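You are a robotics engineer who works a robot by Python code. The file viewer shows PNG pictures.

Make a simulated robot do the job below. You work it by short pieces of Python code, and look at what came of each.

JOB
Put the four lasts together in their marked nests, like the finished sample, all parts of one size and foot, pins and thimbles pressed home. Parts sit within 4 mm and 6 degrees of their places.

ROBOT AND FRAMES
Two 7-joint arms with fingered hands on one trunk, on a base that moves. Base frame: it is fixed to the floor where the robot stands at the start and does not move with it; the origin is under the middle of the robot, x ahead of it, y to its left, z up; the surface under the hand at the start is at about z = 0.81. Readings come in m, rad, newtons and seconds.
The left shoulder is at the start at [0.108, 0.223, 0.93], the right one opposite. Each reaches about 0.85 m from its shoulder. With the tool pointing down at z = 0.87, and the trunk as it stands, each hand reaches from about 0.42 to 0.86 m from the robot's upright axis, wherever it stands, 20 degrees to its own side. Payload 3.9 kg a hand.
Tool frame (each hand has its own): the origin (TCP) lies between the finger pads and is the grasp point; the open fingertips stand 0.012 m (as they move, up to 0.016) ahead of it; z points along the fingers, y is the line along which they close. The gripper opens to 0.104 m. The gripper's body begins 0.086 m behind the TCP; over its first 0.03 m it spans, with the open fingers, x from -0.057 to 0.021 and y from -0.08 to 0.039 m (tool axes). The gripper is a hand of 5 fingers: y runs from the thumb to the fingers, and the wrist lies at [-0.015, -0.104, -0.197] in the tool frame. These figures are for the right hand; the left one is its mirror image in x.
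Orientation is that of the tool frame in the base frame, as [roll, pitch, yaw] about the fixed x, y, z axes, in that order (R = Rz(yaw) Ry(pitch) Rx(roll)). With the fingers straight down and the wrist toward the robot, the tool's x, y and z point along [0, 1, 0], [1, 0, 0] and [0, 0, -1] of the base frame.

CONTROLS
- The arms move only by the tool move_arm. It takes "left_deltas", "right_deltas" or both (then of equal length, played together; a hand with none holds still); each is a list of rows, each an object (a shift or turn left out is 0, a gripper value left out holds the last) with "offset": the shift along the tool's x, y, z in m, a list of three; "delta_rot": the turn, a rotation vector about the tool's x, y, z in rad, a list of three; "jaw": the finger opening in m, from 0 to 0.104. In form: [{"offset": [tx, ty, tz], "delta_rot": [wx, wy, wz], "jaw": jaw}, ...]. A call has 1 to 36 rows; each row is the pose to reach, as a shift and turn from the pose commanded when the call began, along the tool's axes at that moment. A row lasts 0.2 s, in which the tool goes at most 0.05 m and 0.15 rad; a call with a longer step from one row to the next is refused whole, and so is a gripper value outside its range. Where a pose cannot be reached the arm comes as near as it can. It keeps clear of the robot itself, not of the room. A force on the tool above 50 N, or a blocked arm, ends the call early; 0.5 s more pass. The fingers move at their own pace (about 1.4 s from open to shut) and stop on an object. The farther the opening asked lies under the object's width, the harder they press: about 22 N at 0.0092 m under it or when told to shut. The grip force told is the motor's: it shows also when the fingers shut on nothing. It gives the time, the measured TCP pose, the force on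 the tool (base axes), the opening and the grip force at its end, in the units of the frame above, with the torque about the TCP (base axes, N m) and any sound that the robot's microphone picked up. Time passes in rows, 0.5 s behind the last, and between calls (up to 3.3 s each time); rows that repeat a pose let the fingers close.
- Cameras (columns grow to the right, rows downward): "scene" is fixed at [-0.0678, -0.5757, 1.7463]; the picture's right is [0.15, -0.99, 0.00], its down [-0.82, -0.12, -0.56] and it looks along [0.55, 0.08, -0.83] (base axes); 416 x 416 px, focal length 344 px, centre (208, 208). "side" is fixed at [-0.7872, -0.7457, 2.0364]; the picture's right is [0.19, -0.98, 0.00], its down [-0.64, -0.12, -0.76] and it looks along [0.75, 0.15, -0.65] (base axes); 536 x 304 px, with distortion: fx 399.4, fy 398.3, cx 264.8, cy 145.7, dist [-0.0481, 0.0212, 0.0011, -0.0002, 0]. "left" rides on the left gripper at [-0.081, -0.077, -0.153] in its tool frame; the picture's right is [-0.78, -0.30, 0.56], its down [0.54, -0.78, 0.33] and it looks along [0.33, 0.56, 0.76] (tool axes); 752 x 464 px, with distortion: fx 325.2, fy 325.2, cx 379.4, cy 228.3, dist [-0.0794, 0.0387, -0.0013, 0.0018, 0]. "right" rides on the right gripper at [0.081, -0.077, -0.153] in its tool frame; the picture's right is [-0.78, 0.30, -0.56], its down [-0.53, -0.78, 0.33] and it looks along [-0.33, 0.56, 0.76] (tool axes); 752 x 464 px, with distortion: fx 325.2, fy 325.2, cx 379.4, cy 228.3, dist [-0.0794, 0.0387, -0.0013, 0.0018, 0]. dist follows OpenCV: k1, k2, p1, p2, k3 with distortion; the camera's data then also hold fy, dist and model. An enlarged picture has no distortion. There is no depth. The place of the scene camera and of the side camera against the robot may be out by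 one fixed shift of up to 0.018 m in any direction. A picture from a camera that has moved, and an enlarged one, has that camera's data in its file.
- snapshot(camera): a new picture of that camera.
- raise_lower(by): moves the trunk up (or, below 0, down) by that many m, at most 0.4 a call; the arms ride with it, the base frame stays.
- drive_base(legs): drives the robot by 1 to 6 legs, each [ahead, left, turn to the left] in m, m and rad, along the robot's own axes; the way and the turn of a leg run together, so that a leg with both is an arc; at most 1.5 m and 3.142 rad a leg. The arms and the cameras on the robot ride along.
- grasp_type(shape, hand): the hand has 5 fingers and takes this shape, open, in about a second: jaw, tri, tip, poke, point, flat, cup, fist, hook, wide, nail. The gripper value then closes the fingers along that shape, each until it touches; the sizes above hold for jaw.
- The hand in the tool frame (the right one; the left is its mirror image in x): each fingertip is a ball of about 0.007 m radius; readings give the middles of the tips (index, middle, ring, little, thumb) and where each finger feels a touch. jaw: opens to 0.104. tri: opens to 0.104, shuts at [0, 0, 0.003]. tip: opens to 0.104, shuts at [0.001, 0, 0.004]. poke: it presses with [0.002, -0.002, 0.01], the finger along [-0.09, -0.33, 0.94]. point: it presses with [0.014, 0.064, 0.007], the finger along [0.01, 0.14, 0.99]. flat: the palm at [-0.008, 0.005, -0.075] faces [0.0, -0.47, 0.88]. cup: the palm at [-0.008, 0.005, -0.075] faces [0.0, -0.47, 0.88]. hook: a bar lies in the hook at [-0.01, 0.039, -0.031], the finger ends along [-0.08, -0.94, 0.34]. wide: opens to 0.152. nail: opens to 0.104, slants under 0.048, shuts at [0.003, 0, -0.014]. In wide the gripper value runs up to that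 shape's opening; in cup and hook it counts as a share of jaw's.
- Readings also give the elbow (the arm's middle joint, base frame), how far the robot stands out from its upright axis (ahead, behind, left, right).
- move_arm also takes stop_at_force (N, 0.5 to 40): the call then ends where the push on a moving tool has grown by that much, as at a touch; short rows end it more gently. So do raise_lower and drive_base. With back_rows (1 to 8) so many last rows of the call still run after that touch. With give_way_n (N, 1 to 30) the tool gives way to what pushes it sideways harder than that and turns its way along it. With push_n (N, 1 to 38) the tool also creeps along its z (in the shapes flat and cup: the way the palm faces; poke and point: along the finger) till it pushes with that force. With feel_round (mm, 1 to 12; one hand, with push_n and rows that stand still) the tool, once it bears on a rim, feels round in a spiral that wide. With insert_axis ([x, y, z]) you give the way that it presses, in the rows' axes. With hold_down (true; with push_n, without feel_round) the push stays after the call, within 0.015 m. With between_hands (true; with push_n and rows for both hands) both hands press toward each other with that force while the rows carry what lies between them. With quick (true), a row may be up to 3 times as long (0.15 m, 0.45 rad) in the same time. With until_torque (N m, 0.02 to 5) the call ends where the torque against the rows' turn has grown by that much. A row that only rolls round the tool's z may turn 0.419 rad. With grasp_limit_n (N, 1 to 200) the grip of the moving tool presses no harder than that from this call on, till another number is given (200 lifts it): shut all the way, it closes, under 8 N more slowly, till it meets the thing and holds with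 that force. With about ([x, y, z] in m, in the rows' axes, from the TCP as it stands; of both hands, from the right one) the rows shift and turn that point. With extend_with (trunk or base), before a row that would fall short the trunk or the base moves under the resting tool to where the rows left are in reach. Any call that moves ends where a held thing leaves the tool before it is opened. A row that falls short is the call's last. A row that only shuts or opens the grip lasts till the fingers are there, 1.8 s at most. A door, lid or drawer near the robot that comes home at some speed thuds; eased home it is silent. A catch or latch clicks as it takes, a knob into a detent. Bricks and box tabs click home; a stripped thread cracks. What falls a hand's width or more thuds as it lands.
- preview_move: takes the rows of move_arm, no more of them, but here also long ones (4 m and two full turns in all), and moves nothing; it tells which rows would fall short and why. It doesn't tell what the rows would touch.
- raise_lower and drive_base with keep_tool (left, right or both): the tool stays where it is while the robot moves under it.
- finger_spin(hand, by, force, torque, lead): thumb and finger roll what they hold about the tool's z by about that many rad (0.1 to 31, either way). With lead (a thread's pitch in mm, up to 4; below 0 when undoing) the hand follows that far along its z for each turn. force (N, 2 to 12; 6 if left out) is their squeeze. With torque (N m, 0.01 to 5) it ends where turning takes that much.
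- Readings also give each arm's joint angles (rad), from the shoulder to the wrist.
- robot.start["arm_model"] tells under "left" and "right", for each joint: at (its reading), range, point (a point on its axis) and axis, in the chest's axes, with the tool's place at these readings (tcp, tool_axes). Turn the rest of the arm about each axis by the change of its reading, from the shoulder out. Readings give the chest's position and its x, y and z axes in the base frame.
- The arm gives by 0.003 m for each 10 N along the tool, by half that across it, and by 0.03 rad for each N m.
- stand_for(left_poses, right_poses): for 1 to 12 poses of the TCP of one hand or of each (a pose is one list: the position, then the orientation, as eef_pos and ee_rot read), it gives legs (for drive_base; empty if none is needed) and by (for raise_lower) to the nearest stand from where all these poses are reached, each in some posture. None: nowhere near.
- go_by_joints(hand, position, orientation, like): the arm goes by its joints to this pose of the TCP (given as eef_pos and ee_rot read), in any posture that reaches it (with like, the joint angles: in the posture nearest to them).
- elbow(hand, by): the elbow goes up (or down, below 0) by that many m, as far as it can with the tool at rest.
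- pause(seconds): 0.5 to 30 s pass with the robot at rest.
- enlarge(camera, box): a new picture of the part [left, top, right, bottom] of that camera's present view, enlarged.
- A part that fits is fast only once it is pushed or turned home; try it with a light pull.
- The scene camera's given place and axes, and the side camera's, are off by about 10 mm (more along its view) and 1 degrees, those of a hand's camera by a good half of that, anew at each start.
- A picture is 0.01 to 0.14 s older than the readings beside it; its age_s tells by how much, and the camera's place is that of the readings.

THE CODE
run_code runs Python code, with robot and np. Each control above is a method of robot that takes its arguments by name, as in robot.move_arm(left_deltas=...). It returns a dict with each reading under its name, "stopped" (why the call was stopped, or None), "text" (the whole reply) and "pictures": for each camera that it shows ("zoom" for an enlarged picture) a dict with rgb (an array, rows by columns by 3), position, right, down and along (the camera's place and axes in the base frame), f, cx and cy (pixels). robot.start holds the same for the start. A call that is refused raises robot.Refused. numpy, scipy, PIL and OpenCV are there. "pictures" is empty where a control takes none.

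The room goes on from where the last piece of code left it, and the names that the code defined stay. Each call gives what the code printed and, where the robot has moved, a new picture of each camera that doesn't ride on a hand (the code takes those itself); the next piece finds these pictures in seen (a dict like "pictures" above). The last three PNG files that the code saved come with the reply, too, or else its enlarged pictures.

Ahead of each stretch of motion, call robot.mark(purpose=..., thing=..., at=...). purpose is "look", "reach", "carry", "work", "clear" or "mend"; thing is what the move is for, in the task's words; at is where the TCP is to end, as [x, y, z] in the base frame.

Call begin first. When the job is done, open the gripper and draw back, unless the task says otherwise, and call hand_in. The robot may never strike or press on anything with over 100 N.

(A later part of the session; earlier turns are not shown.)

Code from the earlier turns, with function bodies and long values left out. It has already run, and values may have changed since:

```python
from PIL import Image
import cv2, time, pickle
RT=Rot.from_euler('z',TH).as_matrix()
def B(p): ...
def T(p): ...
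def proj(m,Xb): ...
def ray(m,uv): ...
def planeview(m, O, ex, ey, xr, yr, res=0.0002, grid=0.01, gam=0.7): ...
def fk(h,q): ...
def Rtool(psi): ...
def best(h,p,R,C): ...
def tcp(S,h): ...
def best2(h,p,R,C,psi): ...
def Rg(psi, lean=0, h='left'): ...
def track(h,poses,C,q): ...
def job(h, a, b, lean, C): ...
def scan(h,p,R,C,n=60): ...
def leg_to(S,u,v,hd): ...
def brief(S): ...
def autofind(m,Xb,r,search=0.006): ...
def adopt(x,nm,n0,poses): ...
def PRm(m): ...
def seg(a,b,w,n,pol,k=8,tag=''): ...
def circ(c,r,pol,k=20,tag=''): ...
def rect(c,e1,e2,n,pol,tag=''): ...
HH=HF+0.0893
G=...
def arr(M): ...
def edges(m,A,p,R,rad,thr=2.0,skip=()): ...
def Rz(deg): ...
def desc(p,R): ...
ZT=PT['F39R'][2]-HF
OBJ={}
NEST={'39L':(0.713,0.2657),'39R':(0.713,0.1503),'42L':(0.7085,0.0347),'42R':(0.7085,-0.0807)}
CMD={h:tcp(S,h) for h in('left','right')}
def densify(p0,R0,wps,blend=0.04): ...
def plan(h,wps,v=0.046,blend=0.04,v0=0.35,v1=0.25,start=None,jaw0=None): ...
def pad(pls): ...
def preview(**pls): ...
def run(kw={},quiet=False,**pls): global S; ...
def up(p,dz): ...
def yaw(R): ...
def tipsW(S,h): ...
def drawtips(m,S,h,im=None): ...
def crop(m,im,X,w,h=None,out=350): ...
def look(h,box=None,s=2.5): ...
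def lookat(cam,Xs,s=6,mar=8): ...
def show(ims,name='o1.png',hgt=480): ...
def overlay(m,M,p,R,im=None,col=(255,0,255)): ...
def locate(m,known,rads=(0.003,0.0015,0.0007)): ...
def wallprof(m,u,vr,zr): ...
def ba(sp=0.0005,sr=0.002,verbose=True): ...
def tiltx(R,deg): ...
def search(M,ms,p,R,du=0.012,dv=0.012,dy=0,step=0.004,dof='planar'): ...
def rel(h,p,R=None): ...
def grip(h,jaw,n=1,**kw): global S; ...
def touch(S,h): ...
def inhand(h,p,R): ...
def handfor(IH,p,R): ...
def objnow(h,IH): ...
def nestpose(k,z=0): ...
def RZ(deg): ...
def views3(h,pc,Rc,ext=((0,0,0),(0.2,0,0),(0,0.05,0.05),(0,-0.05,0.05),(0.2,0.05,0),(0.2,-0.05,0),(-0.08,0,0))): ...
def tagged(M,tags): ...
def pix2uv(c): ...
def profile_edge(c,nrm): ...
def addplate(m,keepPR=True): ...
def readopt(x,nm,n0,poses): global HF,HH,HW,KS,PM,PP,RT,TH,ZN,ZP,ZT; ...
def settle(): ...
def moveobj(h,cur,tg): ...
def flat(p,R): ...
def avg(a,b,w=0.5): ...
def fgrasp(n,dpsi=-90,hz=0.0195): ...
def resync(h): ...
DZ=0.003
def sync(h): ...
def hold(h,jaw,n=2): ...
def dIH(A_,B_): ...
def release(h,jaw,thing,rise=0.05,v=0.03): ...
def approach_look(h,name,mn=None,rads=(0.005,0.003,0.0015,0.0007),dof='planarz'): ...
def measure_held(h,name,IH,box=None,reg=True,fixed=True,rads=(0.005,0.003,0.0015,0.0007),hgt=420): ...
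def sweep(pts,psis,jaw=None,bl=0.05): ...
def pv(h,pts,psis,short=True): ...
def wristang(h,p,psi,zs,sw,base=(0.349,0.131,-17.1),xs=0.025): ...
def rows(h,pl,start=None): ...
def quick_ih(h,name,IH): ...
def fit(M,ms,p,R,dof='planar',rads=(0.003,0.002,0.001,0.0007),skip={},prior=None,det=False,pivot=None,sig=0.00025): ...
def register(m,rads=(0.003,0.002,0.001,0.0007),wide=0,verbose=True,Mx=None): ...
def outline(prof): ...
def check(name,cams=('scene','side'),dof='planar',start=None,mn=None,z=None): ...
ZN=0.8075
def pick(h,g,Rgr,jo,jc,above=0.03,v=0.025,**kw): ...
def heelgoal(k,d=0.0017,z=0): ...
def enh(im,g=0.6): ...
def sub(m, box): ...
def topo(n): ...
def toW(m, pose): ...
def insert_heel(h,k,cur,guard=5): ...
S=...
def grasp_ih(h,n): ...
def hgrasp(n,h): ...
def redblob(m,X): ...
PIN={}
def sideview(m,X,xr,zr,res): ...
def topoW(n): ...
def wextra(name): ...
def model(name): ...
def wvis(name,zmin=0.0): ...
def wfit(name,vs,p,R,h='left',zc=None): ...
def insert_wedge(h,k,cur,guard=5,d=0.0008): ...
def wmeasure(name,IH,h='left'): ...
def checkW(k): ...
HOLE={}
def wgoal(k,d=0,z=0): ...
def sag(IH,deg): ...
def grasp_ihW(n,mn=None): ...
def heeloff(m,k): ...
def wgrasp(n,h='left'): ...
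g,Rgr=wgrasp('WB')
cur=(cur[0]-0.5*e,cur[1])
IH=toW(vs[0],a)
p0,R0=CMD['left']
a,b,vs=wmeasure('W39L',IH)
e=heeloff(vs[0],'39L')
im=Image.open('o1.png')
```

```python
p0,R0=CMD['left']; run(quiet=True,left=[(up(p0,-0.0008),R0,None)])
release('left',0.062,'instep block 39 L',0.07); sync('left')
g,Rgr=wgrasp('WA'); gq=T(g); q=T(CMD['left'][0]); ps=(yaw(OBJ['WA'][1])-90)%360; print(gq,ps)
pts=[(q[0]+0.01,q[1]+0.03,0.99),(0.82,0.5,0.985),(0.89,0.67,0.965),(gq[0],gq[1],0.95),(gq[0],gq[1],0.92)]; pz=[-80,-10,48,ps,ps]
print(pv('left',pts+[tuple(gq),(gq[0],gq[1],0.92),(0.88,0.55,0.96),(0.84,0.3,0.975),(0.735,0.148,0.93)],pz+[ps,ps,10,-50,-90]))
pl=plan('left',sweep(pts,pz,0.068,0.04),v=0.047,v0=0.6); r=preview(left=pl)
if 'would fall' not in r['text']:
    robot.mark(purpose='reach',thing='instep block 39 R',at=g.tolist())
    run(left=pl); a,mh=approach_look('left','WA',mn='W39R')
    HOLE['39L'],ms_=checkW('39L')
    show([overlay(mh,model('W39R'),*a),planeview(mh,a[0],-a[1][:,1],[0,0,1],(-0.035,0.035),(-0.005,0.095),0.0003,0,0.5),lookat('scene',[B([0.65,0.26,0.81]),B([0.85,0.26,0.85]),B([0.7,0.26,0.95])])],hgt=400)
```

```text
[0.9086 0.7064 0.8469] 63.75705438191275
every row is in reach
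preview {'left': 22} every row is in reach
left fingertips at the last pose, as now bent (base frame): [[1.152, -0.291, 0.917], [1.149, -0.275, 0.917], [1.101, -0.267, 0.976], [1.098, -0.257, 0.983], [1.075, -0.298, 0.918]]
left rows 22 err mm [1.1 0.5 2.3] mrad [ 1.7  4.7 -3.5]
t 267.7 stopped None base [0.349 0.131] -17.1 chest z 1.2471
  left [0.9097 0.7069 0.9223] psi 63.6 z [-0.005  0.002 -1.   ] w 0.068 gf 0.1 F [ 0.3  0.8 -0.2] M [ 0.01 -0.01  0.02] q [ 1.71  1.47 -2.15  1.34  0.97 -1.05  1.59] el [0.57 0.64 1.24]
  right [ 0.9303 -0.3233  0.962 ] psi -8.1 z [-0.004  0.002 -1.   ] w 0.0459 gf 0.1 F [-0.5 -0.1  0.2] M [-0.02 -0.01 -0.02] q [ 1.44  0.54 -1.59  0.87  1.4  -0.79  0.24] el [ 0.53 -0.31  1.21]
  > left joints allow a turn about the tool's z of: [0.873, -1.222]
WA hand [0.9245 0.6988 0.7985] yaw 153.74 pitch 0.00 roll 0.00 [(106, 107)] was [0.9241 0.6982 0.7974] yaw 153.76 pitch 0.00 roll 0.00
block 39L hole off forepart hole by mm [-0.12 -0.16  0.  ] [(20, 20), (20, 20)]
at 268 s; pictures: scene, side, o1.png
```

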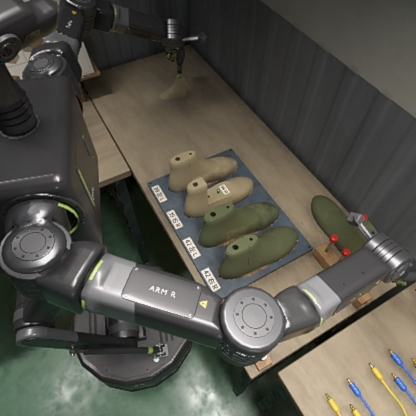

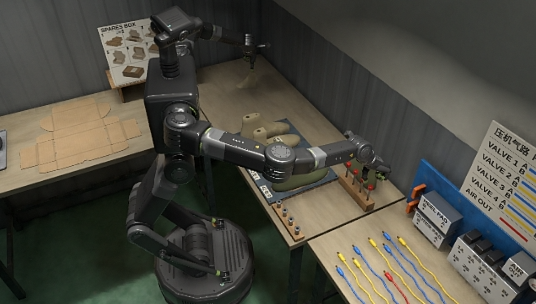

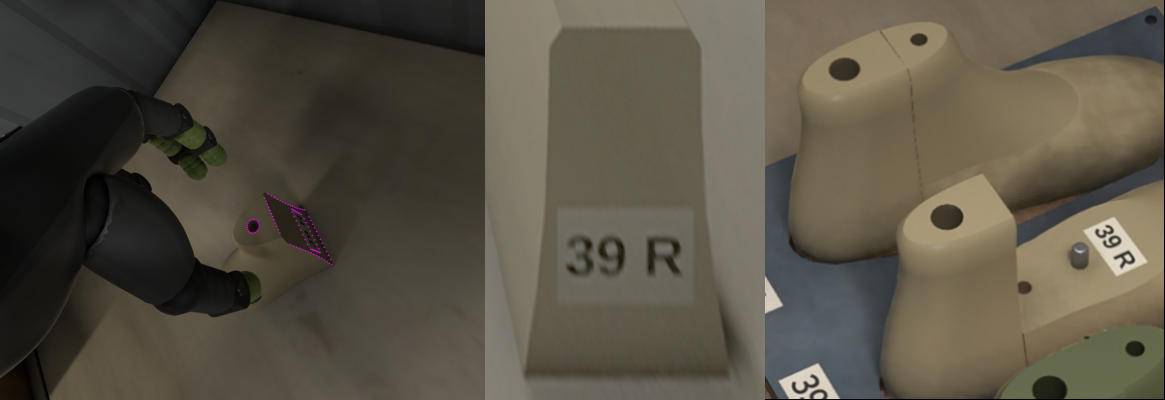

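```python
OBJ['WA']=(np.r_[a[0][:2],ZT],a[1]); g,Rgr=wgrasp('WA'); sync('left')
pick('left',g,Rgr,0.068,0.02,above=0.045)
a,mg=grasp_ihW('WA','W39R'); IH=sag(inhand('left',*a),5.5)
if not S['stopped'] and 0.024<S['left_grip_width']<0.04 and np.linalg.norm(a[0]-OBJ['WA'][0])<0.007:
    pt,Rt=handfor(IH,*wgoal('39R',0.009,0.026)); p0,R0=CMD['left']; print(T(pt))
    wps=[(up(p0,0.06),R0,None,0.035)]+sweep([(0.885,0.55,0.955),(0.85,0.31,0.975),(0.81,0.175,0.965)],[15,-50,-85])+[(up(pt,0.022)+B([0.018,0,0]),Rt,None,0.02),(pt,Rt,None)]
    pl=plan('left',wps,v=0.047,v0=0.25); r=preview(left=pl)
    if 'would fall' not in r['text']:
        robot.mark(purpose='carry',thing='instep block 39 R',at=handfor(IH,*wgoal('39R'))[0].tolist())
        run(left=pl); touch(S,'left'); a,b,vs=wmeasure('W39R',IH); print('goal',desc(*wgoal('39R'))); e=heeloff(vs[0],'39R')
        im=Image.open('o1.png'); im.resize((im.width*2//3,im.height*2//3)).save('o1.png')
```

```text
t 270.9 stopped None base [0.349 0.131] -17.1 chest z 1.2419
  left [0.9078 0.7055 0.8466] psi 64.0 z [ 0.001  0.    -1.   ] w 0.0304 gf 21.7 F [ 0.6 -0.3  0.5] M [ 0.05 -0.08  0.02] q [ 1.5   1.35 -2.2   1.22  0.99 -0.85  1.75] el [0.6  0.62 1.22]
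  right [ 0.9309 -0.3233  0.9617] psi -8.0 z [-0.006  0.001 -1.   ] w 0.0459 gf 0.1 F [-0.2  0.3  0. ] M [-0.    0.03  0.  ] q [ 1.44  0.55 -1.59  0.88  1.4  -0.8   0.25] el [ 0.53 -0.32  1.2 ]
  > left_mean force: [0.09, -0.25, 0.03]
  > left_touch: [[-0.0095, 0.0192, 0.005], [0.0067, 0.0192, 0.0077], -, -, [0.0006, -0.0206, 0.0034]]
  > right_mean force: [0.09, 0.25, 0.07]
  > left joints allow a turn about the tool's z of: [0.698, -1.047]
left w 0.0304 gf 21.7 tips [[-0.0086, 0.0223, 0.0034], [0.0099, 0.0209, 0.0034], [0.0252, -0.0067, -0.0623], [0.0361, -0.0072, -0.0679], [-0.0007, -0.0266, 0.0027]]
hand [0.9228 0.6966 0.7983] yaw 153.78 pitch 0.00 roll 0.00 [(85, 92)]
[0.7364 0.1468 0.9276]
preview {'left': 24} every row is in reach
left fingertips at the last pose, as now bent (base frame): [[0.54, -0.503, 0.921], [0.552, -0.517, 0.922], [0.581, -0.506, 0.99], [0.587, -0.515, 0.997], [0.585, -0.48, 0.923]]
left rows 24 err mm [-1.5 -4.1 -1.6] mrad [1.6 2.  1.8]
t 276.2 stopped None base [0.349 0.131] -17.1 chest z 1.2433
  left [0.7349 0.1427 0.926 ] psi -89.9 z [ 0.093  0.001 -0.996] w 0.0298 gf 21.7 F [-0.  -0.2 -1.4] M [-0.02  0.03 -0.02] q [ 1.57  0.96 -1.99  2.14  1.24 -0.57 -0.02] el [0.7  0.53 1.23]
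  right [ 0.9318 -0.324   0.9609] psi -8.1 z [-0.006  0.004 -1.   ] w 0.0459 gf 0.1 F [-0.5 -0.2 -0.7] M [-0.05  0.    0.  ] q [ 1.45  0.55 -1.61  0.88  1.4  -0.8   0.25] el [ 0.53 -0.32  1.21]
  > left_touch: [[-0.0089, 0.0193, 0.0046], [0.0071, 0.0181, 0.0057], -, -, [-0.0004, -0.02, 0.0033]]
  > left joints allow a turn about the tool's z of: [3.316, -2.443]
left w 0.0298 gf 21.7 tips [[-0.0086, 0.0223, 0.0034], [0.0099, 0.0209, 0.0034], [0.0252, -0.0042, -0.0651], [0.0364, -0.0047, -0.0712], [0.0008, -0.0248, 0.0024]]
 reg [(104, 107)] tcp true-read mm [-0.9  2.7 -0. ] mrad [-0.8 -2.   0.7]
 pred  [0.7166 0.1468 0.8777] yaw -0.07 pitch -0.00 roll 0.04
 hand  [0.7165 0.1486 0.8775] yaw -1.78 pitch 0.91 roll 2.40 [(43, 43)]
 joint [0.7164 0.1487 0.8771] yaw -1.87 pitch 1.32 roll 2.79 [(42, 42), (30, 30)]
goal [0.71   0.1483 0.8533] yaw -0.21 pitch 0.00 roll 0.00
 heel seen off by [-0.4  -0.79  0.  ] [(54, 63)]
at 276 s; pictures: scene, side, o1.png
```

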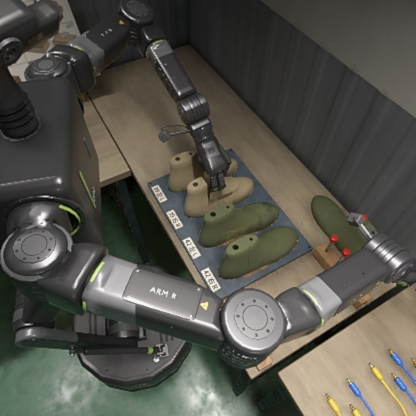

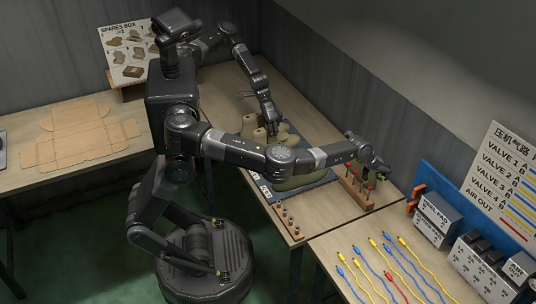

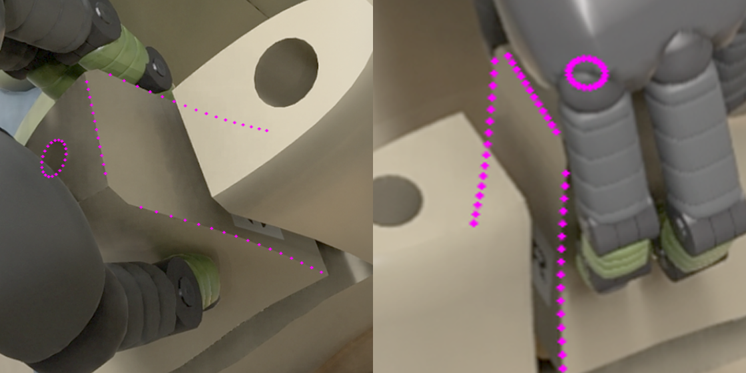

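```python
cur=avg(a,b,0.3); IH=toW(vs[0],cur); cur=(cur[0]-0.5*e,cur[1])
robot.mark(purpose='work',thing='instep block 39 R onto its dowel',at=moveobj('left',cur,wgoal('39R'))[0].tolist())
insert_wedge('left','39R',cur,d=0.0004)
a,b,vs=wmeasure('W39R',IH); print('goal',desc(*wgoal('39R'))); e=heeloff(vs[0],'39R')
im=Image.open('o1.png'); im.resize((im.width*2//3,im.height*2//3)).save('o1.png')
```

```text
left rows 12 err mm [ 0.3 -2.3  3.1] mrad [1.  1.3 4.8]
t 279.3 stopped stopped in row 12 (left hand): the force on the tool changed by as much as was asked; the commanded pose now lies on the row's line, as far along as the tool got base [0.349 0.131] -17.1 chest z 1.2433
  left [0.7293 0.1466 0.9032] psi -88.1 z [ 0.114 -0.043 -0.992] w 0.0297 gf 22.2 F [-0.3 -0.1 -0.2] M [ 0.05 -0.    0.  ] q [ 1.45  1.   -1.96  2.15  1.03 -0.51  0.1 ] el [0.69 0.54 1.21]
  right [ 0.9315 -0.324   0.9606] psi -8.0 z [-0.005  0.002 -1.   ] w 0.0459 gf 0.0 F [0.5 0.4 0.3] M [-0.03 -0.03  0.05] q [ 1.45  0.55 -1.61  0.88  1.4  -0.8   0.25] el [ 0.53 -0.32  1.21]
  > left_touch: [[-0.0089, 0.019, 0.0037], [0.0066, 0.0176, 0.0057], -, -, [0.0001, -0.0207, 0.0032]]
  > left joints allow a turn about the tool's z of: [0.175, -1.745]
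  > stopped in row 12 (left hand): the force on the tool changed by as much as was asked; the commanded pose now lies on the row's line, as far along as the tool got
left w 0.0297 gf 22.2 tips [[-0.008, 0.023, 0.0034], [0.0099, 0.0209, 0.0034], [0.0252, -0.0042, -0.0651], [0.0364, -0.0047, -0.0712], [-0.0004, -0.0253, 0.0036]]
 reg [(102, 111)] tcp true-read mm [-1.5  0.7 -0.5] mrad [-0.5  1.4  0.5]
 pred  [0.711  0.1477 0.8535] yaw -0.05 pitch 0.14 roll -0.01
 hand  [0.7117 0.1467 0.8534] yaw 0.84 pitch -0.31 roll -0.30 [(35, 36)]
 joint [0.7109 0.147  0.855 ] yaw 0.02 pitch -1.39 roll -1.39 [(29, 35), (20, 25)]
goal [0.71   0.1483 0.8533] yaw -0.21 pitch 0.00 roll 0.00
 heel seen off by [ 0.1  -0.64  0.  ] [(57, 64)]
at 279 s; pictures: scene, side, o1.png
```

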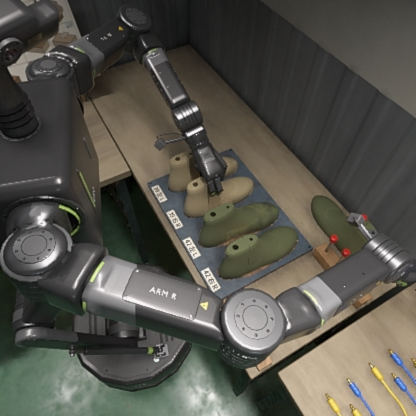

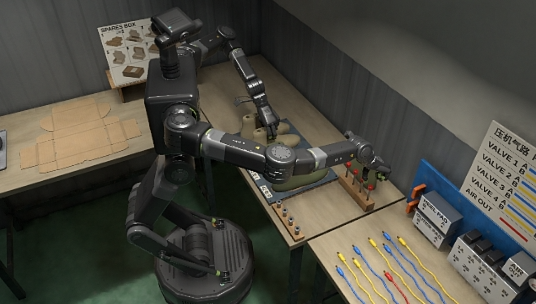

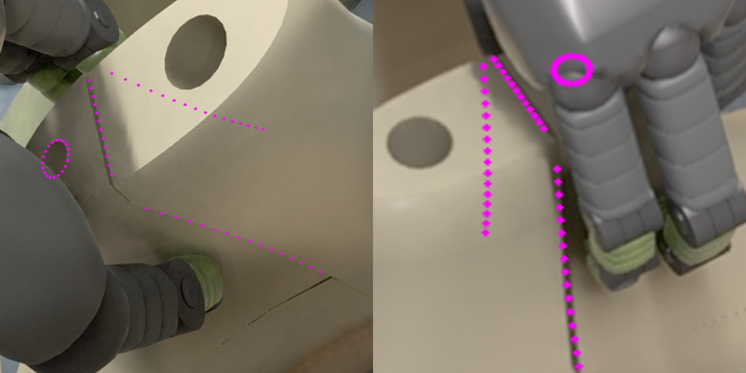

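```python
p0,R0=CMD['left']; run(quiet=True,left=[(p0+B([-0.0011,0.0005,0]),R0,None)])
release('left',0.062,'instep block 39 R',0.07); sync('left'); sync('right')
q=T(CMD['left'][0]); Rp_=tiltx(Rtool(-98),-18)
pl=plan('left',[(B([q[0]+0.01,q[1]+0.03,1.01]),CMD['left'][1],None,0.04),(B([0.78,0.52,1.10]),Rp_,None)],v=0.046,v0=0.6); r=preview(left=pl)
robot.mark(purpose='clear',thing='instep block 39 R',at=B([0.78,0.52,1.10]).tolist())
run(left=pl); settle()
for k in NEST: HOLE[k],_=checkW(k)
mL=look('left',[200,0,600,300],3); register(mL,wide=0.004)
mR=look('right',[112,60,602,464],2.5)
f=redblob(mR,PIN[3]); P_,d_=ray(mR,f[0]); Xp=P_+d_*(PIN[3][2]-P_[2])/d_[2]; print('pin by hand cam',T(Xp),T(PIN[3]))
show([mL,drawtips(mR,S,'right')],hgt=450)
```

```text
preview {'left': 11} every row is in reach
left fingertips at the last pose, as now bent (base frame): [[0.85, -0.312, 1.108], [0.859, -0.328, 1.108], [0.92, -0.312, 1.15], [0.928, -0.32, 1.157], [0.918, -0.284, 1.085]]
left rows 11 err mm [ 0.1 -0.1  1.2] mrad [-2.8  4.4 -4.3]
t 286.4 stopped None base [0.349 0.131] -17.1 chest z 1.2434
  left [0.7801 0.5199 1.1012] psi -98.2 z [-0.049 -0.309 -0.95 ] w 0.0619 gf 0.1 F [-0.2 -0.5  0.2] M [ 0.02  0.01 -0.03] q [ 1.81  1.66 -1.73  1.37  2.5  -1.72 -1.59] el [0.51 0.66 1.24]
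  right [ 0.9331 -0.3233  0.9612] psi -8.0 z [-0.006  0.002 -1.   ] w 0.0459 gf 0.1 F [-0.2  0.7  1. ] M [ 0.02 -0.01  0.03] q [ 1.45  0.55 -1.61  0.88  1.41 -0.79  0.24] el [ 0.53 -0.32  1.2 ]
  > left joints allow a turn about the tool's z of: [0.524, -3.142]
block 39L hole off forepart hole by mm [-0.12 -0.16  0.  ] [(20, 20), (20, 20)]
block 39R hole off forepart hole by mm [0.35 0.47 0.  ] [(20, 20), (20, 20)]
block 42L hole off forepart hole by mm [-0.51  1.27  0.  ] [(20, 20), (8, 8)]
block 42R hole off forepart hole by mm [0.86 0.64 0.  ] [(20, 20), (0, 6)]
 reg [(141, 157)] tcp true-read mm [-0.1  3.6 -0.3] mrad [2.4 0.9 2.2]
pin by hand cam [ 0.9323 -0.3228  0.9118] [ 0.9306 -0.3222  0.9118]
at 286 s; pictures: scene, side, o1.png
```

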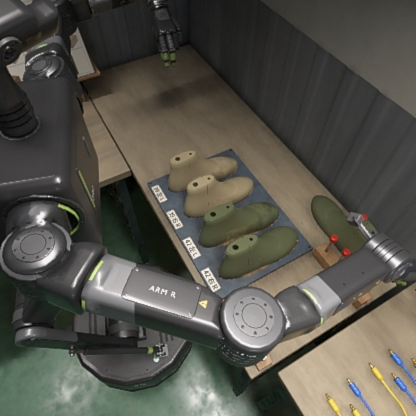

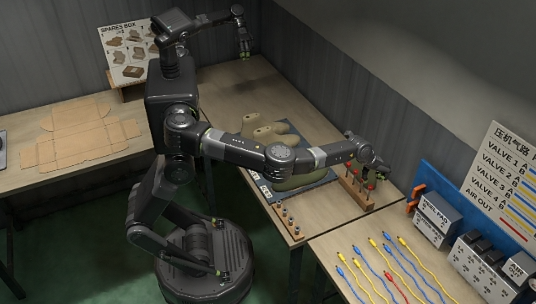

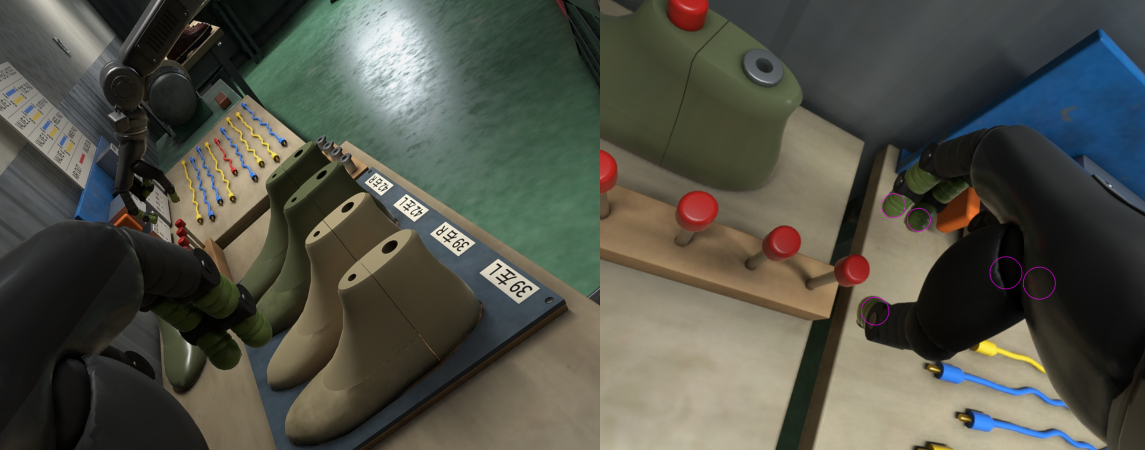

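```python
def pinlook(i):
    settle(); mR=look('right',[200,180,480,400],2.5); f=redblob(mR,PIN[i]); P_,d_=ray(mR,f[0]); Xp=P_+d_*(PIN[i][2]-P_[2])/d_[2]
    print('pin by hand cam',T(Xp),'world',T(PIN[i])); return Xp
g=np.r_[Xp[:2],0.920]; Rgr=CMD['right'][1]; Rgr=Rtool(-8)
robot.mark(purpose='reach',thing='pin',at=g.tolist())
pick('right',g,Rgr,0.042,0.0,above=0.02,v=0.02)
settle(); mg=look('right',[200,180,480,400],3); md=lookat('side',[PIN[3]+[0,0,0.04],PIN[3]-[0,0,0.08]],mar=14)
show([drawtips(mg,S,'right'),md],hgt=450)
```

```text
t 289.7 stopped None base [0.349 0.131] -17.1 chest z 1.2434
  left [0.7799 0.5199 1.1012] psi -98.2 z [-0.049 -0.309 -0.95 ] w 0.0619 gf 0.0 F [-0.4 -0.6  0.2] M [-0.02  0.   -0.04] q [ 1.81  1.66 -1.73  1.38  2.5  -1.72 -1.59] el [0.51 0.66 1.24]
  right [ 0.9317 -0.3223  0.9217] psi -8.1 z [ 0.    -0.003 -1.   ] w 0.0082 gf 21.5 F [-0.3  0.6 -0.7] M [-0.01 -0.   -0.04] q [ 1.38  0.52 -1.6   0.82  1.39 -0.72  0.23] el [ 0.53 -0.31  1.18]
  > left_mean force: [0.13, -0.04, -0.02]
  > right_mean force: [0.18, -0.08, -0.18]
  > right_touch: [[0.0061, 0.0055, 0.0038], [-0.0077, 0.0097, 0.0049], -, -, [-0.0006, -0.0071, 0.0024]]
  > right joints allow a turn about the tool's z of: [1.222, -0.349]
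right w 0.0082 gf 21.5 tips [[0.0099, 0.0093, 0.0039], [-0.0104, 0.0113, 0.0036], [-0.0248, -0.0069, -0.0599], [-0.0361, -0.0071, -0.066], [0.0003, -0.0128, 0.0031]]
at 290 s; pictures: scene, side, o1.png
```

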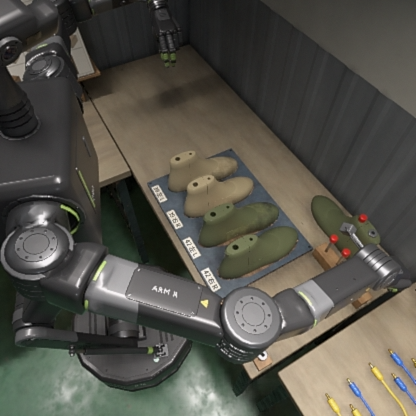

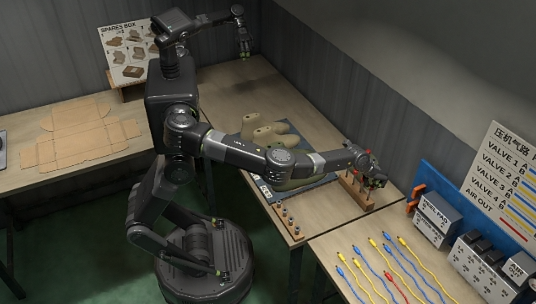

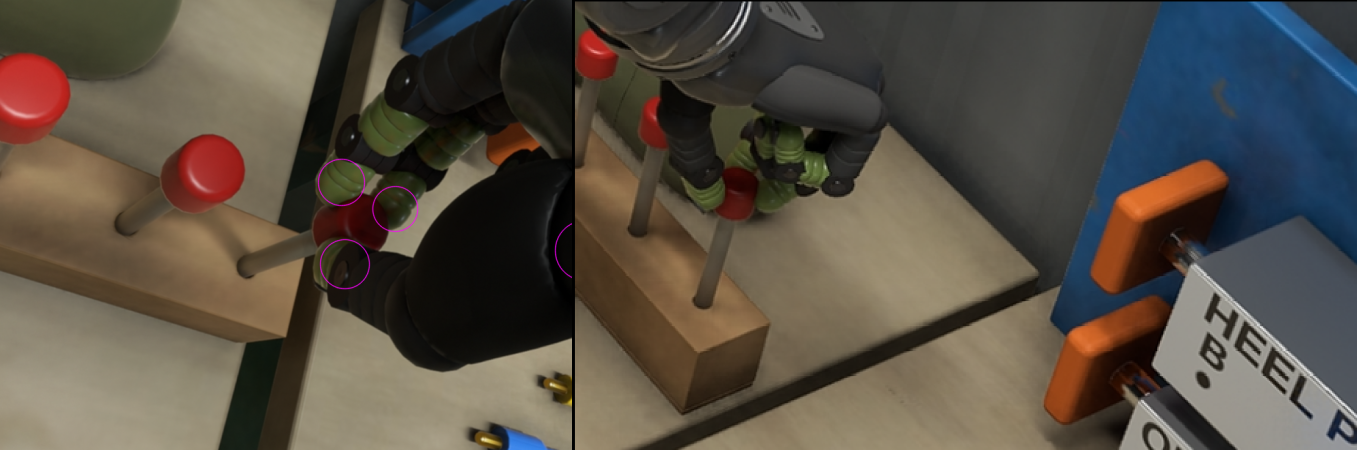

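```python
sync('right'); p0,R0=CMD['right']
robot.mark(purpose='carry',thing='pin for last 39 L',at=up(HOLE['39L'],0.014).tolist())
run(dict(stop_at_force=5),right=plan('right',[(up(p0,0.044),R0,None)],v=0.02)); touch(S,'right')
if not S['stopped']:
    Rt=Rtool(30); pt=up(HOLE['39L'],DZ+0.114+0.010); p0,R0=CMD['right']
    pl=plan('right',[(up(p0,0.10),R0,None,0.05),(B([0.80,-0.05,1.095]),Rtool(10),None,0.08),(up(pt,0.02),Rt,None,0.02),(pt,Rt,None)],v=0.046,v0=0.6); r=preview(right=pl)
    if 'would fall' not in r['text']:
        run(right=pl); touch(S,'right'); settle()
        Xs=[up(HOLE['39L'],-0.01),up(HOLE['39L'],0.13)]
        mR=lookat('right',Xs,4,40); mL=lookat('left',Xs,4,30); ms=lookat('scene',Xs,mar=14); md=lookat('side',Xs,mar=14); show([mR,mL,ms,md],hgt=450)
```

```text
right rows 4 err mm [ 1.   1.  -0.8] mrad [-0. -0.  0.]
t 291.8 stopped None base [0.349 0.131] -17.1 chest z 1.2434
  left [0.7799 0.5199 1.1012] psi -98.1 z [-0.048 -0.309 -0.95 ] w 0.0619 gf 0.1 F [ 0.4  0.1 -0.3] M [ 0.02 -0.01 -0.02] q [ 1.81  1.66 -1.73  1.37  2.5  -1.72 -1.59] el [0.51 0.66 1.24]
  right [ 0.9328 -0.3213  0.9649] psi -8.1 z [ 0.    -0.003 -1.   ] w 0.0076 gf 21.8 F [ 0.2  0.3 -0.1] M [-0.02 -0.02  0.  ] q [ 1.44  0.55 -1.58  0.89  1.38 -0.8   0.26] el [ 0.53 -0.32  1.21]
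  > right_touch: [[0.0061, 0.0078, 0.004], [-0.0063, 0.0081, 0.0055], -, -, [0.0002, -0.0069, 0.0029]]
  > right joints allow a turn about the tool's z of: [1.222, -0.524]
right w 0.0076 gf 21.8 tips [[0.0099, 0.0093, 0.0039], [-0.0104, 0.0113, 0.0036], [-0.024, -0.0032, -0.065], [-0.0363, -0.0064, -0.0714], [0.0008, -0.0124, 0.0034]]
preview {'right': 18} every row is in reach
right fingertips at the last pose, as now bent (base frame): [[0.661, -0.408, 1.067], [0.657, -0.427, 1.067], [0.636, -0.435, 1.136], [0.629, -0.445, 1.142], [0.639, -0.408, 1.068]]
right rows 18 err mm [0.3 0.2 1.3] mrad [ 6.   1.6 -2.4]
t 295.8 stopped None base [0.349 0.131] -17.1 chest z 1.2426
  left [0.7795 0.5197 1.1007] psi -98.1 z [-0.044 -0.306 -0.951] w 0.0619 gf 0.0 F [ 0.2 -0.3  0.5] M [ 0.03  0.   -0.01] q [ 1.81  1.66 -1.73  1.39  2.5  -1.71 -1.58] el [0.51 0.66 1.24]
  right [0.7244 0.2627 1.0699] psi 29.9 z [-0.002  0.006 -1.   ] w 0.0091 gf 15.6 F [ 0.5 -0.2 -0.6] M [ 0.02 -0.03  0.  ] q [ 1.72 -0.16 -1.6   1.72  1.1  -1.2   1.19] el [ 0.62 -0.11  1.29]
  > right_touch: [[0.0056, 0.0056, 0.0043], [-0.0072, 0.0084, 0.0044], -, -, [0.0006, -0.0082, 0.0025]]
  > right joints allow a turn about the tool's z of: [0.698, -1.92]
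right w 0.0091 gf 15.6 tips [[0.0096, 0.0079, 0.0028], [-0.0094, 0.0121, 0.0023], [-0.024, -0.0032, -0.065], [-0.0363, -0.0064, -0.0714], [0.0004, -0.0126, 0.0026]]
at 296 s; pictures: scene, side
```

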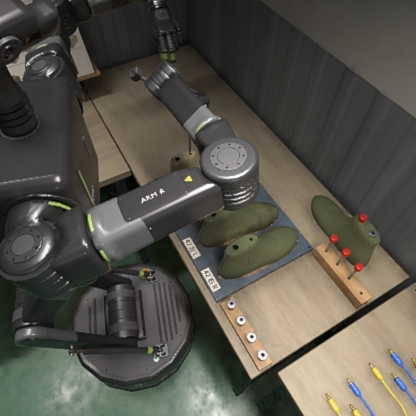

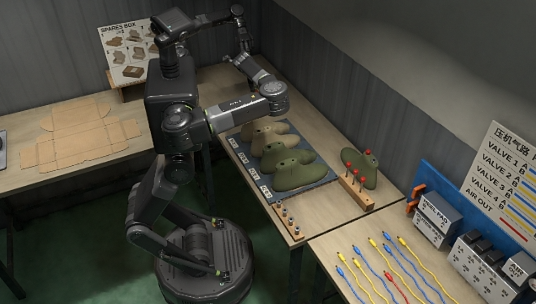

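```python
print([None if m is None else m['rgb'].shape for m in (mR,mL,ms,md)],Image.open('o1.png').size)
c=up(HOLE['39L'],0.045)
show([crop(mR,mR['rgb'],c,420,out=400),crop(mL,mL['rgb'],up(HOLE['39L'],0.06),700,out=400),crop(ms,ms['rgb'],c,300,out=400),crop(md,md['rgb'],c,250,out=400)],hgt=400)
```

```text
[(464, 752, 3), (528, 752, 3), (414, 420, 3), (324, 534, 3)] (2566, 450)
at 296 s; pictures: o1.png
```

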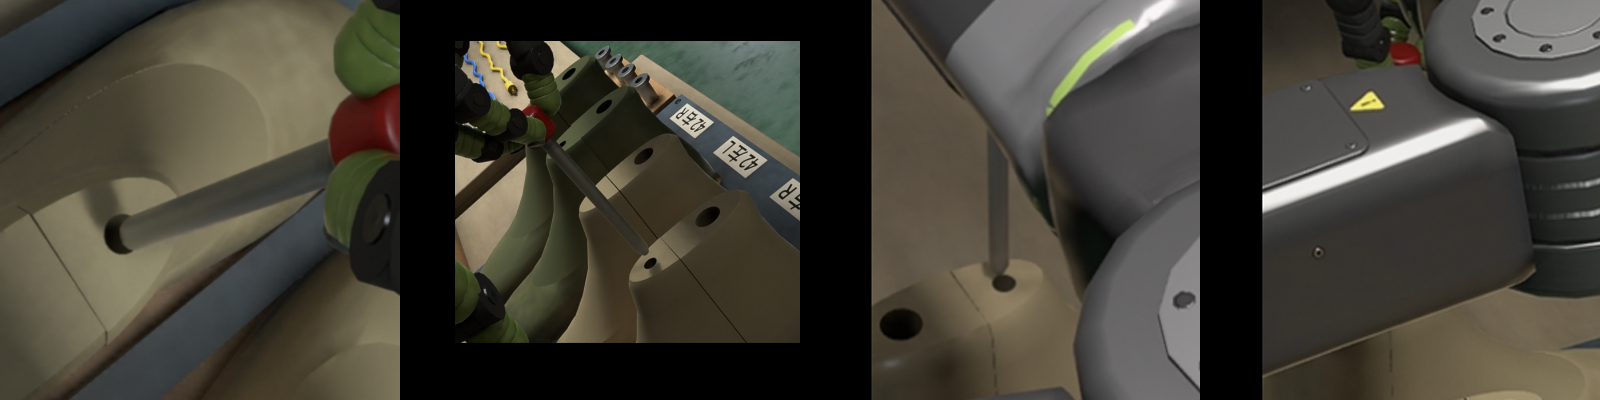

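```python
ZTOP=ZN+HH
def topmodel(k,pin=True,heelhole=True):
    p,R=OBJ['H'+k]; M=[(p+R@s[0],R@s[1],R@s[2],R@s[3],s[4],s[5]) for s in model('H'+k) if s[5]=='u' or (heelhole and s[5]=='hole')]
    return M+(circ(np.r_[HOLE[k][:2],ZTOP],0.0045,-1,24,'ph') if pin else [])
def localreg(m,M,verbose=True,pr=0.002):
    m.pop('PR',None) if m['cam'] in('left','right') else None
    P,Rc=PRm(m); p,R,info=fit(M,[m],np.zeros(3),np.eye(3),'xyz',(0.004,0.002,0.001,0.0007),prior=(pr,0.01))
    m2=dict(m); m2['PRx']=(P-p,Rc)
    if verbose: print('  ',m['cam'],'shift',np.round(T(-p)*1000,1),info)
    return m2
_PRm=PRm
def PRm(m): return m['PRx'] if 'PRx' in m else _PRm(m)
def cylfit(ms,tip,R,r,s0,s1,n=16,rads=(0.004,0.002,0.001,0.0007),prior=(0.004,0.05),extra=None):
    # frame: origin at the tip, z up the axis
    for it in range(2):
        M=[]; sk={}
        for j,m in enumerate(ms):
            Pl=R.T@(PRm(m)[0]-tip); d=np.hypot(*Pl[:2]); e=np.r_[Pl[:2]/d,0]; o=np.array([-e[1],e[0],0]); al=r/d
            for sd in(1,-1):
                for s_ in np.linspace(s0,s1,n): M.append((r*(sd*o*np.sqrt(1-al*al)+al*e)+[0,0,s_],np.array([0,0,1.]),-sd*o,e,0,'v%d'%j))
            sk[j]=tuple('v%d'%i for i in range(len(ms)) if i!=j)
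        tip,R,info=fit(M+(extra or []),ms,tip,R,'full',rads if it==0 else rads[-2:],skip=sk,prior=prior,pivot=tip+R@[0,0,s1])
    return tip,R,info,M,sk
def tilt(R): z=RT.T@R[:,2]; return np.degrees(z[:2])
def drawcyl(m,j,M,p,R): 
    im=(255*(m['rgb']/255.)**0.6).astype(np.uint8)
    for s in M:
        if s[5]=='v%d'%j or s[5][0]!='v': uv=proj(m,p+R@s[0])-0.5; cv2.circle(im,(int(uv[0]*16),int(uv[1]*16)),14,(255,0,255),-1,cv2.LINE_AA,4)
    return im
vsP=[localreg(m,topmodel('39L')) for m in (mR,mL,ms)]
tip0=np.r_[HOLE['39L'][:2],ZTOP+0.012]
tip,Rpn,info,Mc,sk=cylfit(vsP,tip0,np.eye(3),0.0039,0.008,0.07); print(T(tip-np.r_[HOLE['39L'][:2],ZTOP])*1000,tilt(Rpn),info)
for j in range(3):
    x=fit(Mc,[vsP[j]],tip,Rpn,'full',(0.0007,),skip={0:sk[j]},prior=(0.003,0.05),det=True)
P_=PRm(vsP[1])[0]; d=tip-P_; d[2]=0; d/=np.linalg.norm(d); ex=np.cross(d,Rpn[:,2]); ex/=np.linalg.norm(ex)
sv=planeview(vsP[1],tip,ex,Rpn[:,2],(-0.02,0.02),(-0.02,0.125),0.0003,0.01,0.6)
show([crop(m,drawcyl(m,j,Mc,tip,Rpn),up(tip,0.025),w,out=480) for j,(m,w) in enumerate(zip(vsP,(420,380,200)))]+[sv],hgt=480)
```

```text
right shift [-0.1  1.7  0.5] [(34, 35)]
   left shift [-1.3  2.2 -1.1] [(76, 76)]
   scene shift [-0.1 -0.2  0.3] [(56, 60)]
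[-1.5773  0.0474 12.0162] [1.4023 0.1481] [(28, 32), (26, 32), (29, 32)]
     right {'v0': -0.02}
     left {'v1': -0.02}
     scene {'v2': -0.13}
at 296 s; pictures: o1.png
```

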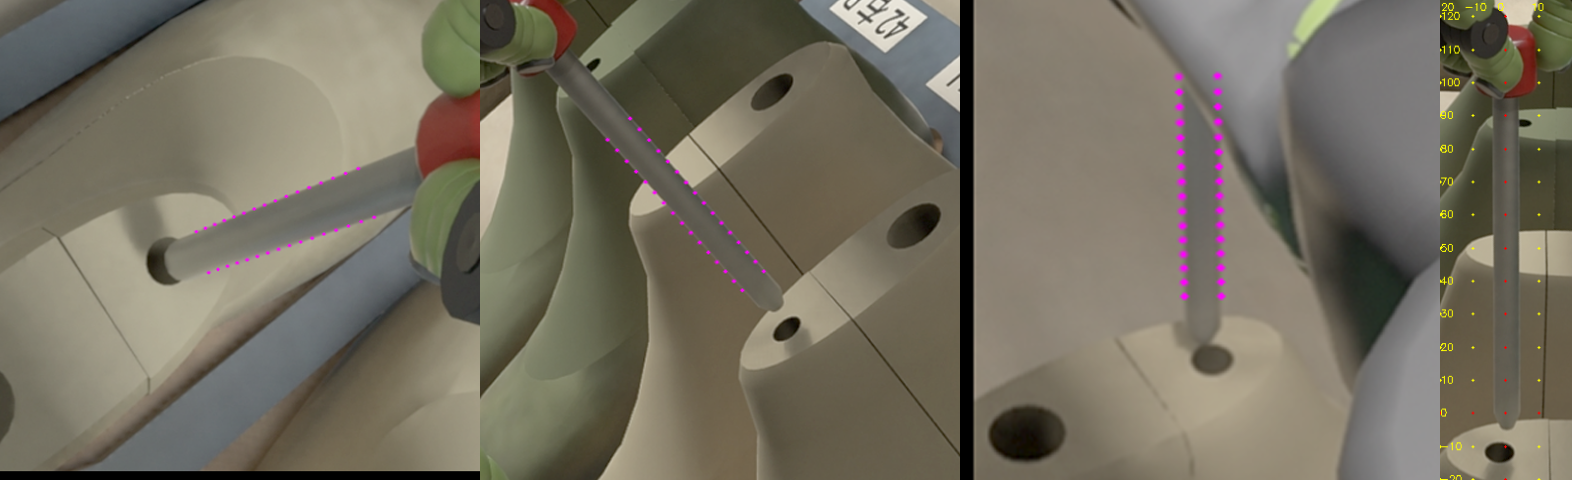

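```python
print(T(tip),Rpn)
print(S['text'])
```

```text
[0.7225 0.2625 0.9537] [[ 0.9999  0.0005  0.017 ]
 [-0.0002  0.9998 -0.0178]
 [-0.017   0.0178  0.9997]]
clock: 295.8
left_eef_pos: [0.8872, -0.3009, 1.1007]
left_ee_rot: [2.827, 0.001, -1.056]
left_wrist_force: [-0.1, -0.3, 0.5]
left_wrist_torque: [0.02, -0.02, -0.01]
left_grip_width: 0.0619
left_gripper_force: 0.0
left_shape: tri
left_fingertips: [[-0.0089, 0.0384, 0.004], [0.0093, 0.0378, 0.0043], [0.0249, -0.0069, -0.0559], [0.0365, -0.0081, -0.0619], [-0.0007, -0.0387, 0.0023]]
left_joint angles: [1.812, 1.665, -1.728, 1.386, 2.496, -1.712, -1.581]
left_elbow: [0.839, -0.0043, 1.2393]
right_eef_pos: [0.6499, -0.414, 1.0699]
right_ee_rot: [3.14, -0.006, 1.177]
right_wrist_force: [0.1, -0.5, -0.6]
right_wrist_torque: [-0.01, -0.03, 0.0]
right_grip_width: 0.0091
right_gripper_force: 15.6
right_shape: tri
right_fingertips: [[0.0096, 0.0079, 0.0028], [-0.0094, 0.0121, 0.0023], [-0.024, -0.0032, -0.065], [-0.0363, -0.0064, -0.0714], [0.0004, -0.0126, 0.0026]]
right_touch: [[0.0056, 0.0056, 0.0043], [-0.0072, 0.0084, 0.0044], -, -, [0.0006, -0.0082, 0.0025]]
right_joint angles: [1.716, -0.162, -1.599, 1.716, 1.105, -1.203, 1.187]
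right_elbow: [0.2907, -0.5577, 1.287]
right joints allow a turn about the tool's z of: [0.698, -1.92]
trunk travel left (down, up): [-0.357, 0.034]
robot x, y, heading: [0.317, -0.197, -1.213]
stands out: [0.395, 0.33, 0.714, 0.282]
chest position: [0.3113, -0.1697, 1.2426]
chest axes: [[0.3492, -0.937, -0.0058], [0.937, 0.3492, -0.0031], [0.0049, -0.0044, 1.0]]
at 296 s; pictures: none, as the robot has not moved
```

```python
k='39L'
p1,R1=moveobj('right',(tip,Rpn),(np.r_[HOLE[k][:2],tip[2]-0.002],np.eye(3)))
pend=up(p1,-0.107)
robot.mark(purpose='carry',thing='pin for last 39 L',at=pend.tolist())
pl=[(up(p1,0.001),R1,0.0),(p1,R1,0.0)]+[(up(p1,-d),R1,0.0) for d in [0.002,0.005,0.009,0.014]+list(np.arange(0.019,0.080,0.005))]
run(dict(stop_at_force=6),right=pl); touch(S,'right')
```

```text
right rows 19 err mm [ 0.8  0.5 23.7] mrad [ 4.   1.  -2.6]
t 299.7 stopped stopped in row 17 (right hand): the force on the tool changed by as much as was asked; the commanded pose now lies on the row's line, as far along as the tool got base [0.349 0.131] -17.1 chest z 1.2432
  left [0.7801 0.5199 1.1001] psi -98.0 z [-0.046 -0.308 -0.95 ] w 0.0619 gf 0.2 F [ 1.4 -0.3  1.1] M [0.03 0.02 0.02] q [ 1.81  1.66 -1.73  1.38  2.5  -1.71 -1.58] el [0.52 0.66 1.24]
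  right [0.7237 0.2626 1.0113] psi 29.9 z [ 0.023  0.007 -1.   ] w 0.0069 gf 22.2 F [ 1.4 -0.3 -1.4] M [-0.04 -0.03 -0.04] q [ 1.46 -0.16 -1.6   1.73  0.85 -1.28  1.16] el [ 0.62 -0.11  1.21]
  > right_touch: [[0.0056, 0.0064, 0.004], [-0.004, 0.0091, 0.0057], -, -, [0.0004, -0.0081, 0.0032]]
  > right joints allow a turn about the tool's z of: [0.698, -1.92]
  > stopped in row 17 (right hand): the force on the tool changed by as much as was asked; the commanded pose now lies on the row's line, as far along as the tool got
right w 0.0069 gf 22.2 tips [[0.0095, 0.0085, 0.0042], [-0.006, 0.0136, 0.0043], [-0.024, -0.0032, -0.065], [-0.0363, -0.0064, -0.0714], [0.0007, -0.0127, 0.0037]]
at 300 s; pictures: scene, side
```

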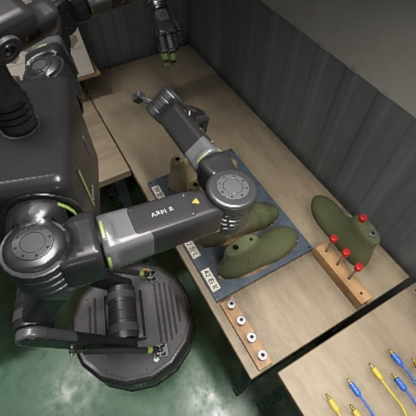

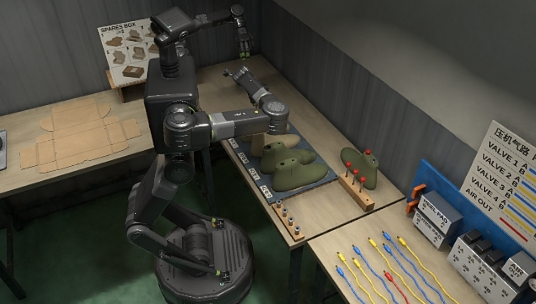

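```python
settle()
Xs=[up(HOLE[k],-0.02),up(HOLE[k],0.10)]; mR=lookat('right',Xs,3,70); mL=lookat('left',Xs,4,50)
show([mR['rgb'],mL['rgb']],hgt=800)
```

```text
at 300 s; pictures: none, as the robot has not moved
```

View o1.png

```text
The path o1.png is not an absolute path, it should start with `/`. Maybe you meant /o1.png?
```

```python
import os; print(os.getcwd()); print(mR['rgb'].shape,mL['rgb'].shape)
show([mR['rgb'],mL['rgb']],hgt=600)
```

```text
/workdir/runs/start0
(528, 750, 3) (636, 752, 3)
at 300 s; pictures: o1.png
```

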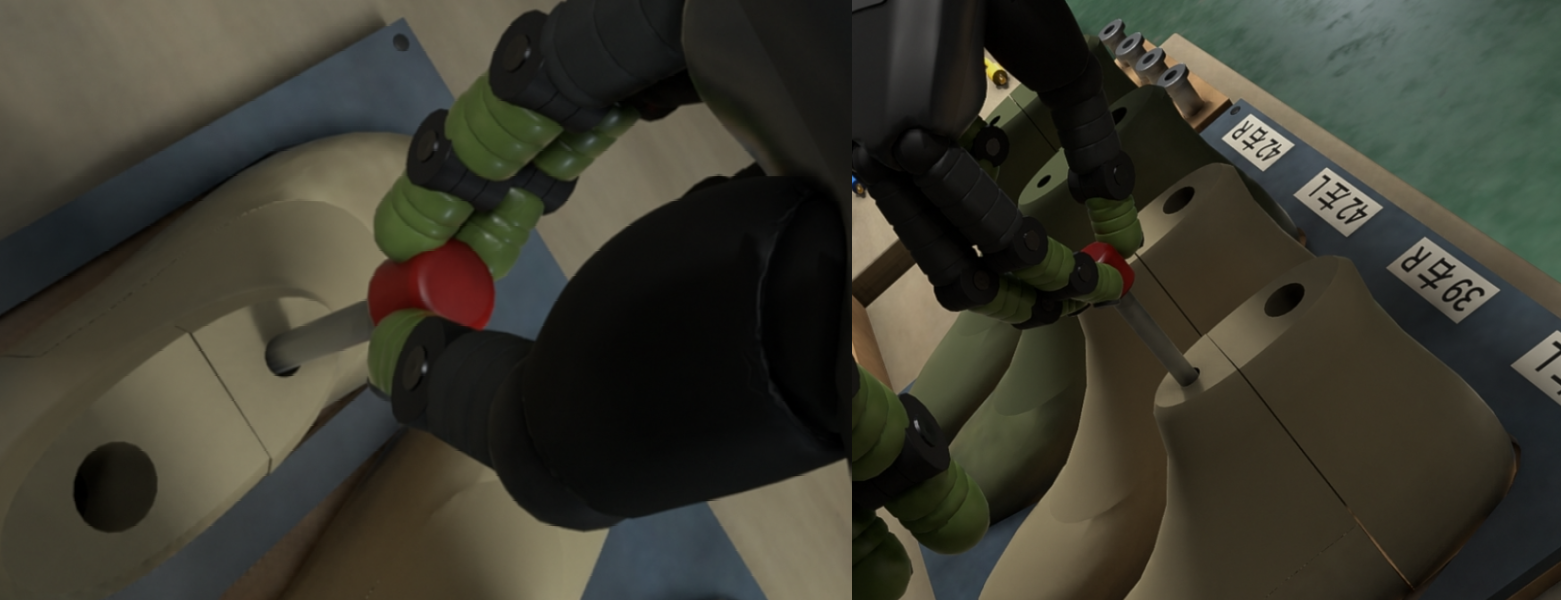

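```python
ms=lookat('scene',Xs,mar=14)
vsP=[localreg(m,topmodel(k,pin=False)) for m in (mR,mL)]
t2,R2,info,M,sk=cylfit(vsP,np.r_[HOLE[k][:2],ZTOP+0.0],np.eye(3),0.0039,0.004,0.035)
print(T(t2)-T(HOLE[k]),tilt(R2),info)
print(G)
```

```text
right shift [ 0.5  1.9 -2.2] [(39, 39)]
   left shift [-1.4  1.8 -2. ] [(52, 54)]
[0.0004 0.0008 0.0001] [0.2636 0.2488] [(29, 32), (28, 32)]
{39: {'hx': 0.0151, 'lx': 0.0733, 'tx': np.float64(-0.0291631947319147), 'tw': np.float64(0.016124360227201984), 'ly': np.float64(0.00039813235128893787), 'lw': 0.018, 'll': 0.01, 'hr': 0.0043, 'lz': 0.0771, 'sz': 0.047, 'tr': 0.0081, 'wl': 0.0318}, 42: {'hx': 0.0162, 'lx': 0.0788, 'tx': np.float64(-0.031054323400537154), 'tw': np.float64(0.017318757281068797), 'ly': np.float64(0.00039813235128893787), 'lw': 0.018, 'll': 0.01, 'hr': 0.0043, 'lz': 0.0771, 'sz': 0.047, 'tr': 0.0081, 'wl': 0.0318}}
at 300 s; pictures: 1191_zoom.png
```

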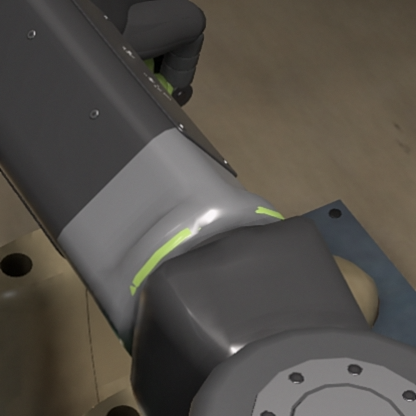

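```python
def headdraw(m,k,zb):
    im=m['rgb'].copy(); a=np.linspace(0,2*np.pi,40)
    for z in (zb,zb+0.015):
        for t in a:
            uv=proj(m,np.r_[HOLE[k][:2]+0.0095*np.array([np.cos(t),np.sin(t)]),z])-0.5; cv2.circle(im,(int(uv[0]*16),int(uv[1]*16)),14,(0,255,255),-1,cv2.LINE_AA,4)
    return im
zb=tcp(S,'right')[0][2]-(1.0699-1.0507)
print(zb,zb-ZTOP)
show([headdraw(m,k,zb) for m in vsP],hgt=600)
```

```text
0.9921 0.050429397615627924
at 300 s; pictures: o1.png
```

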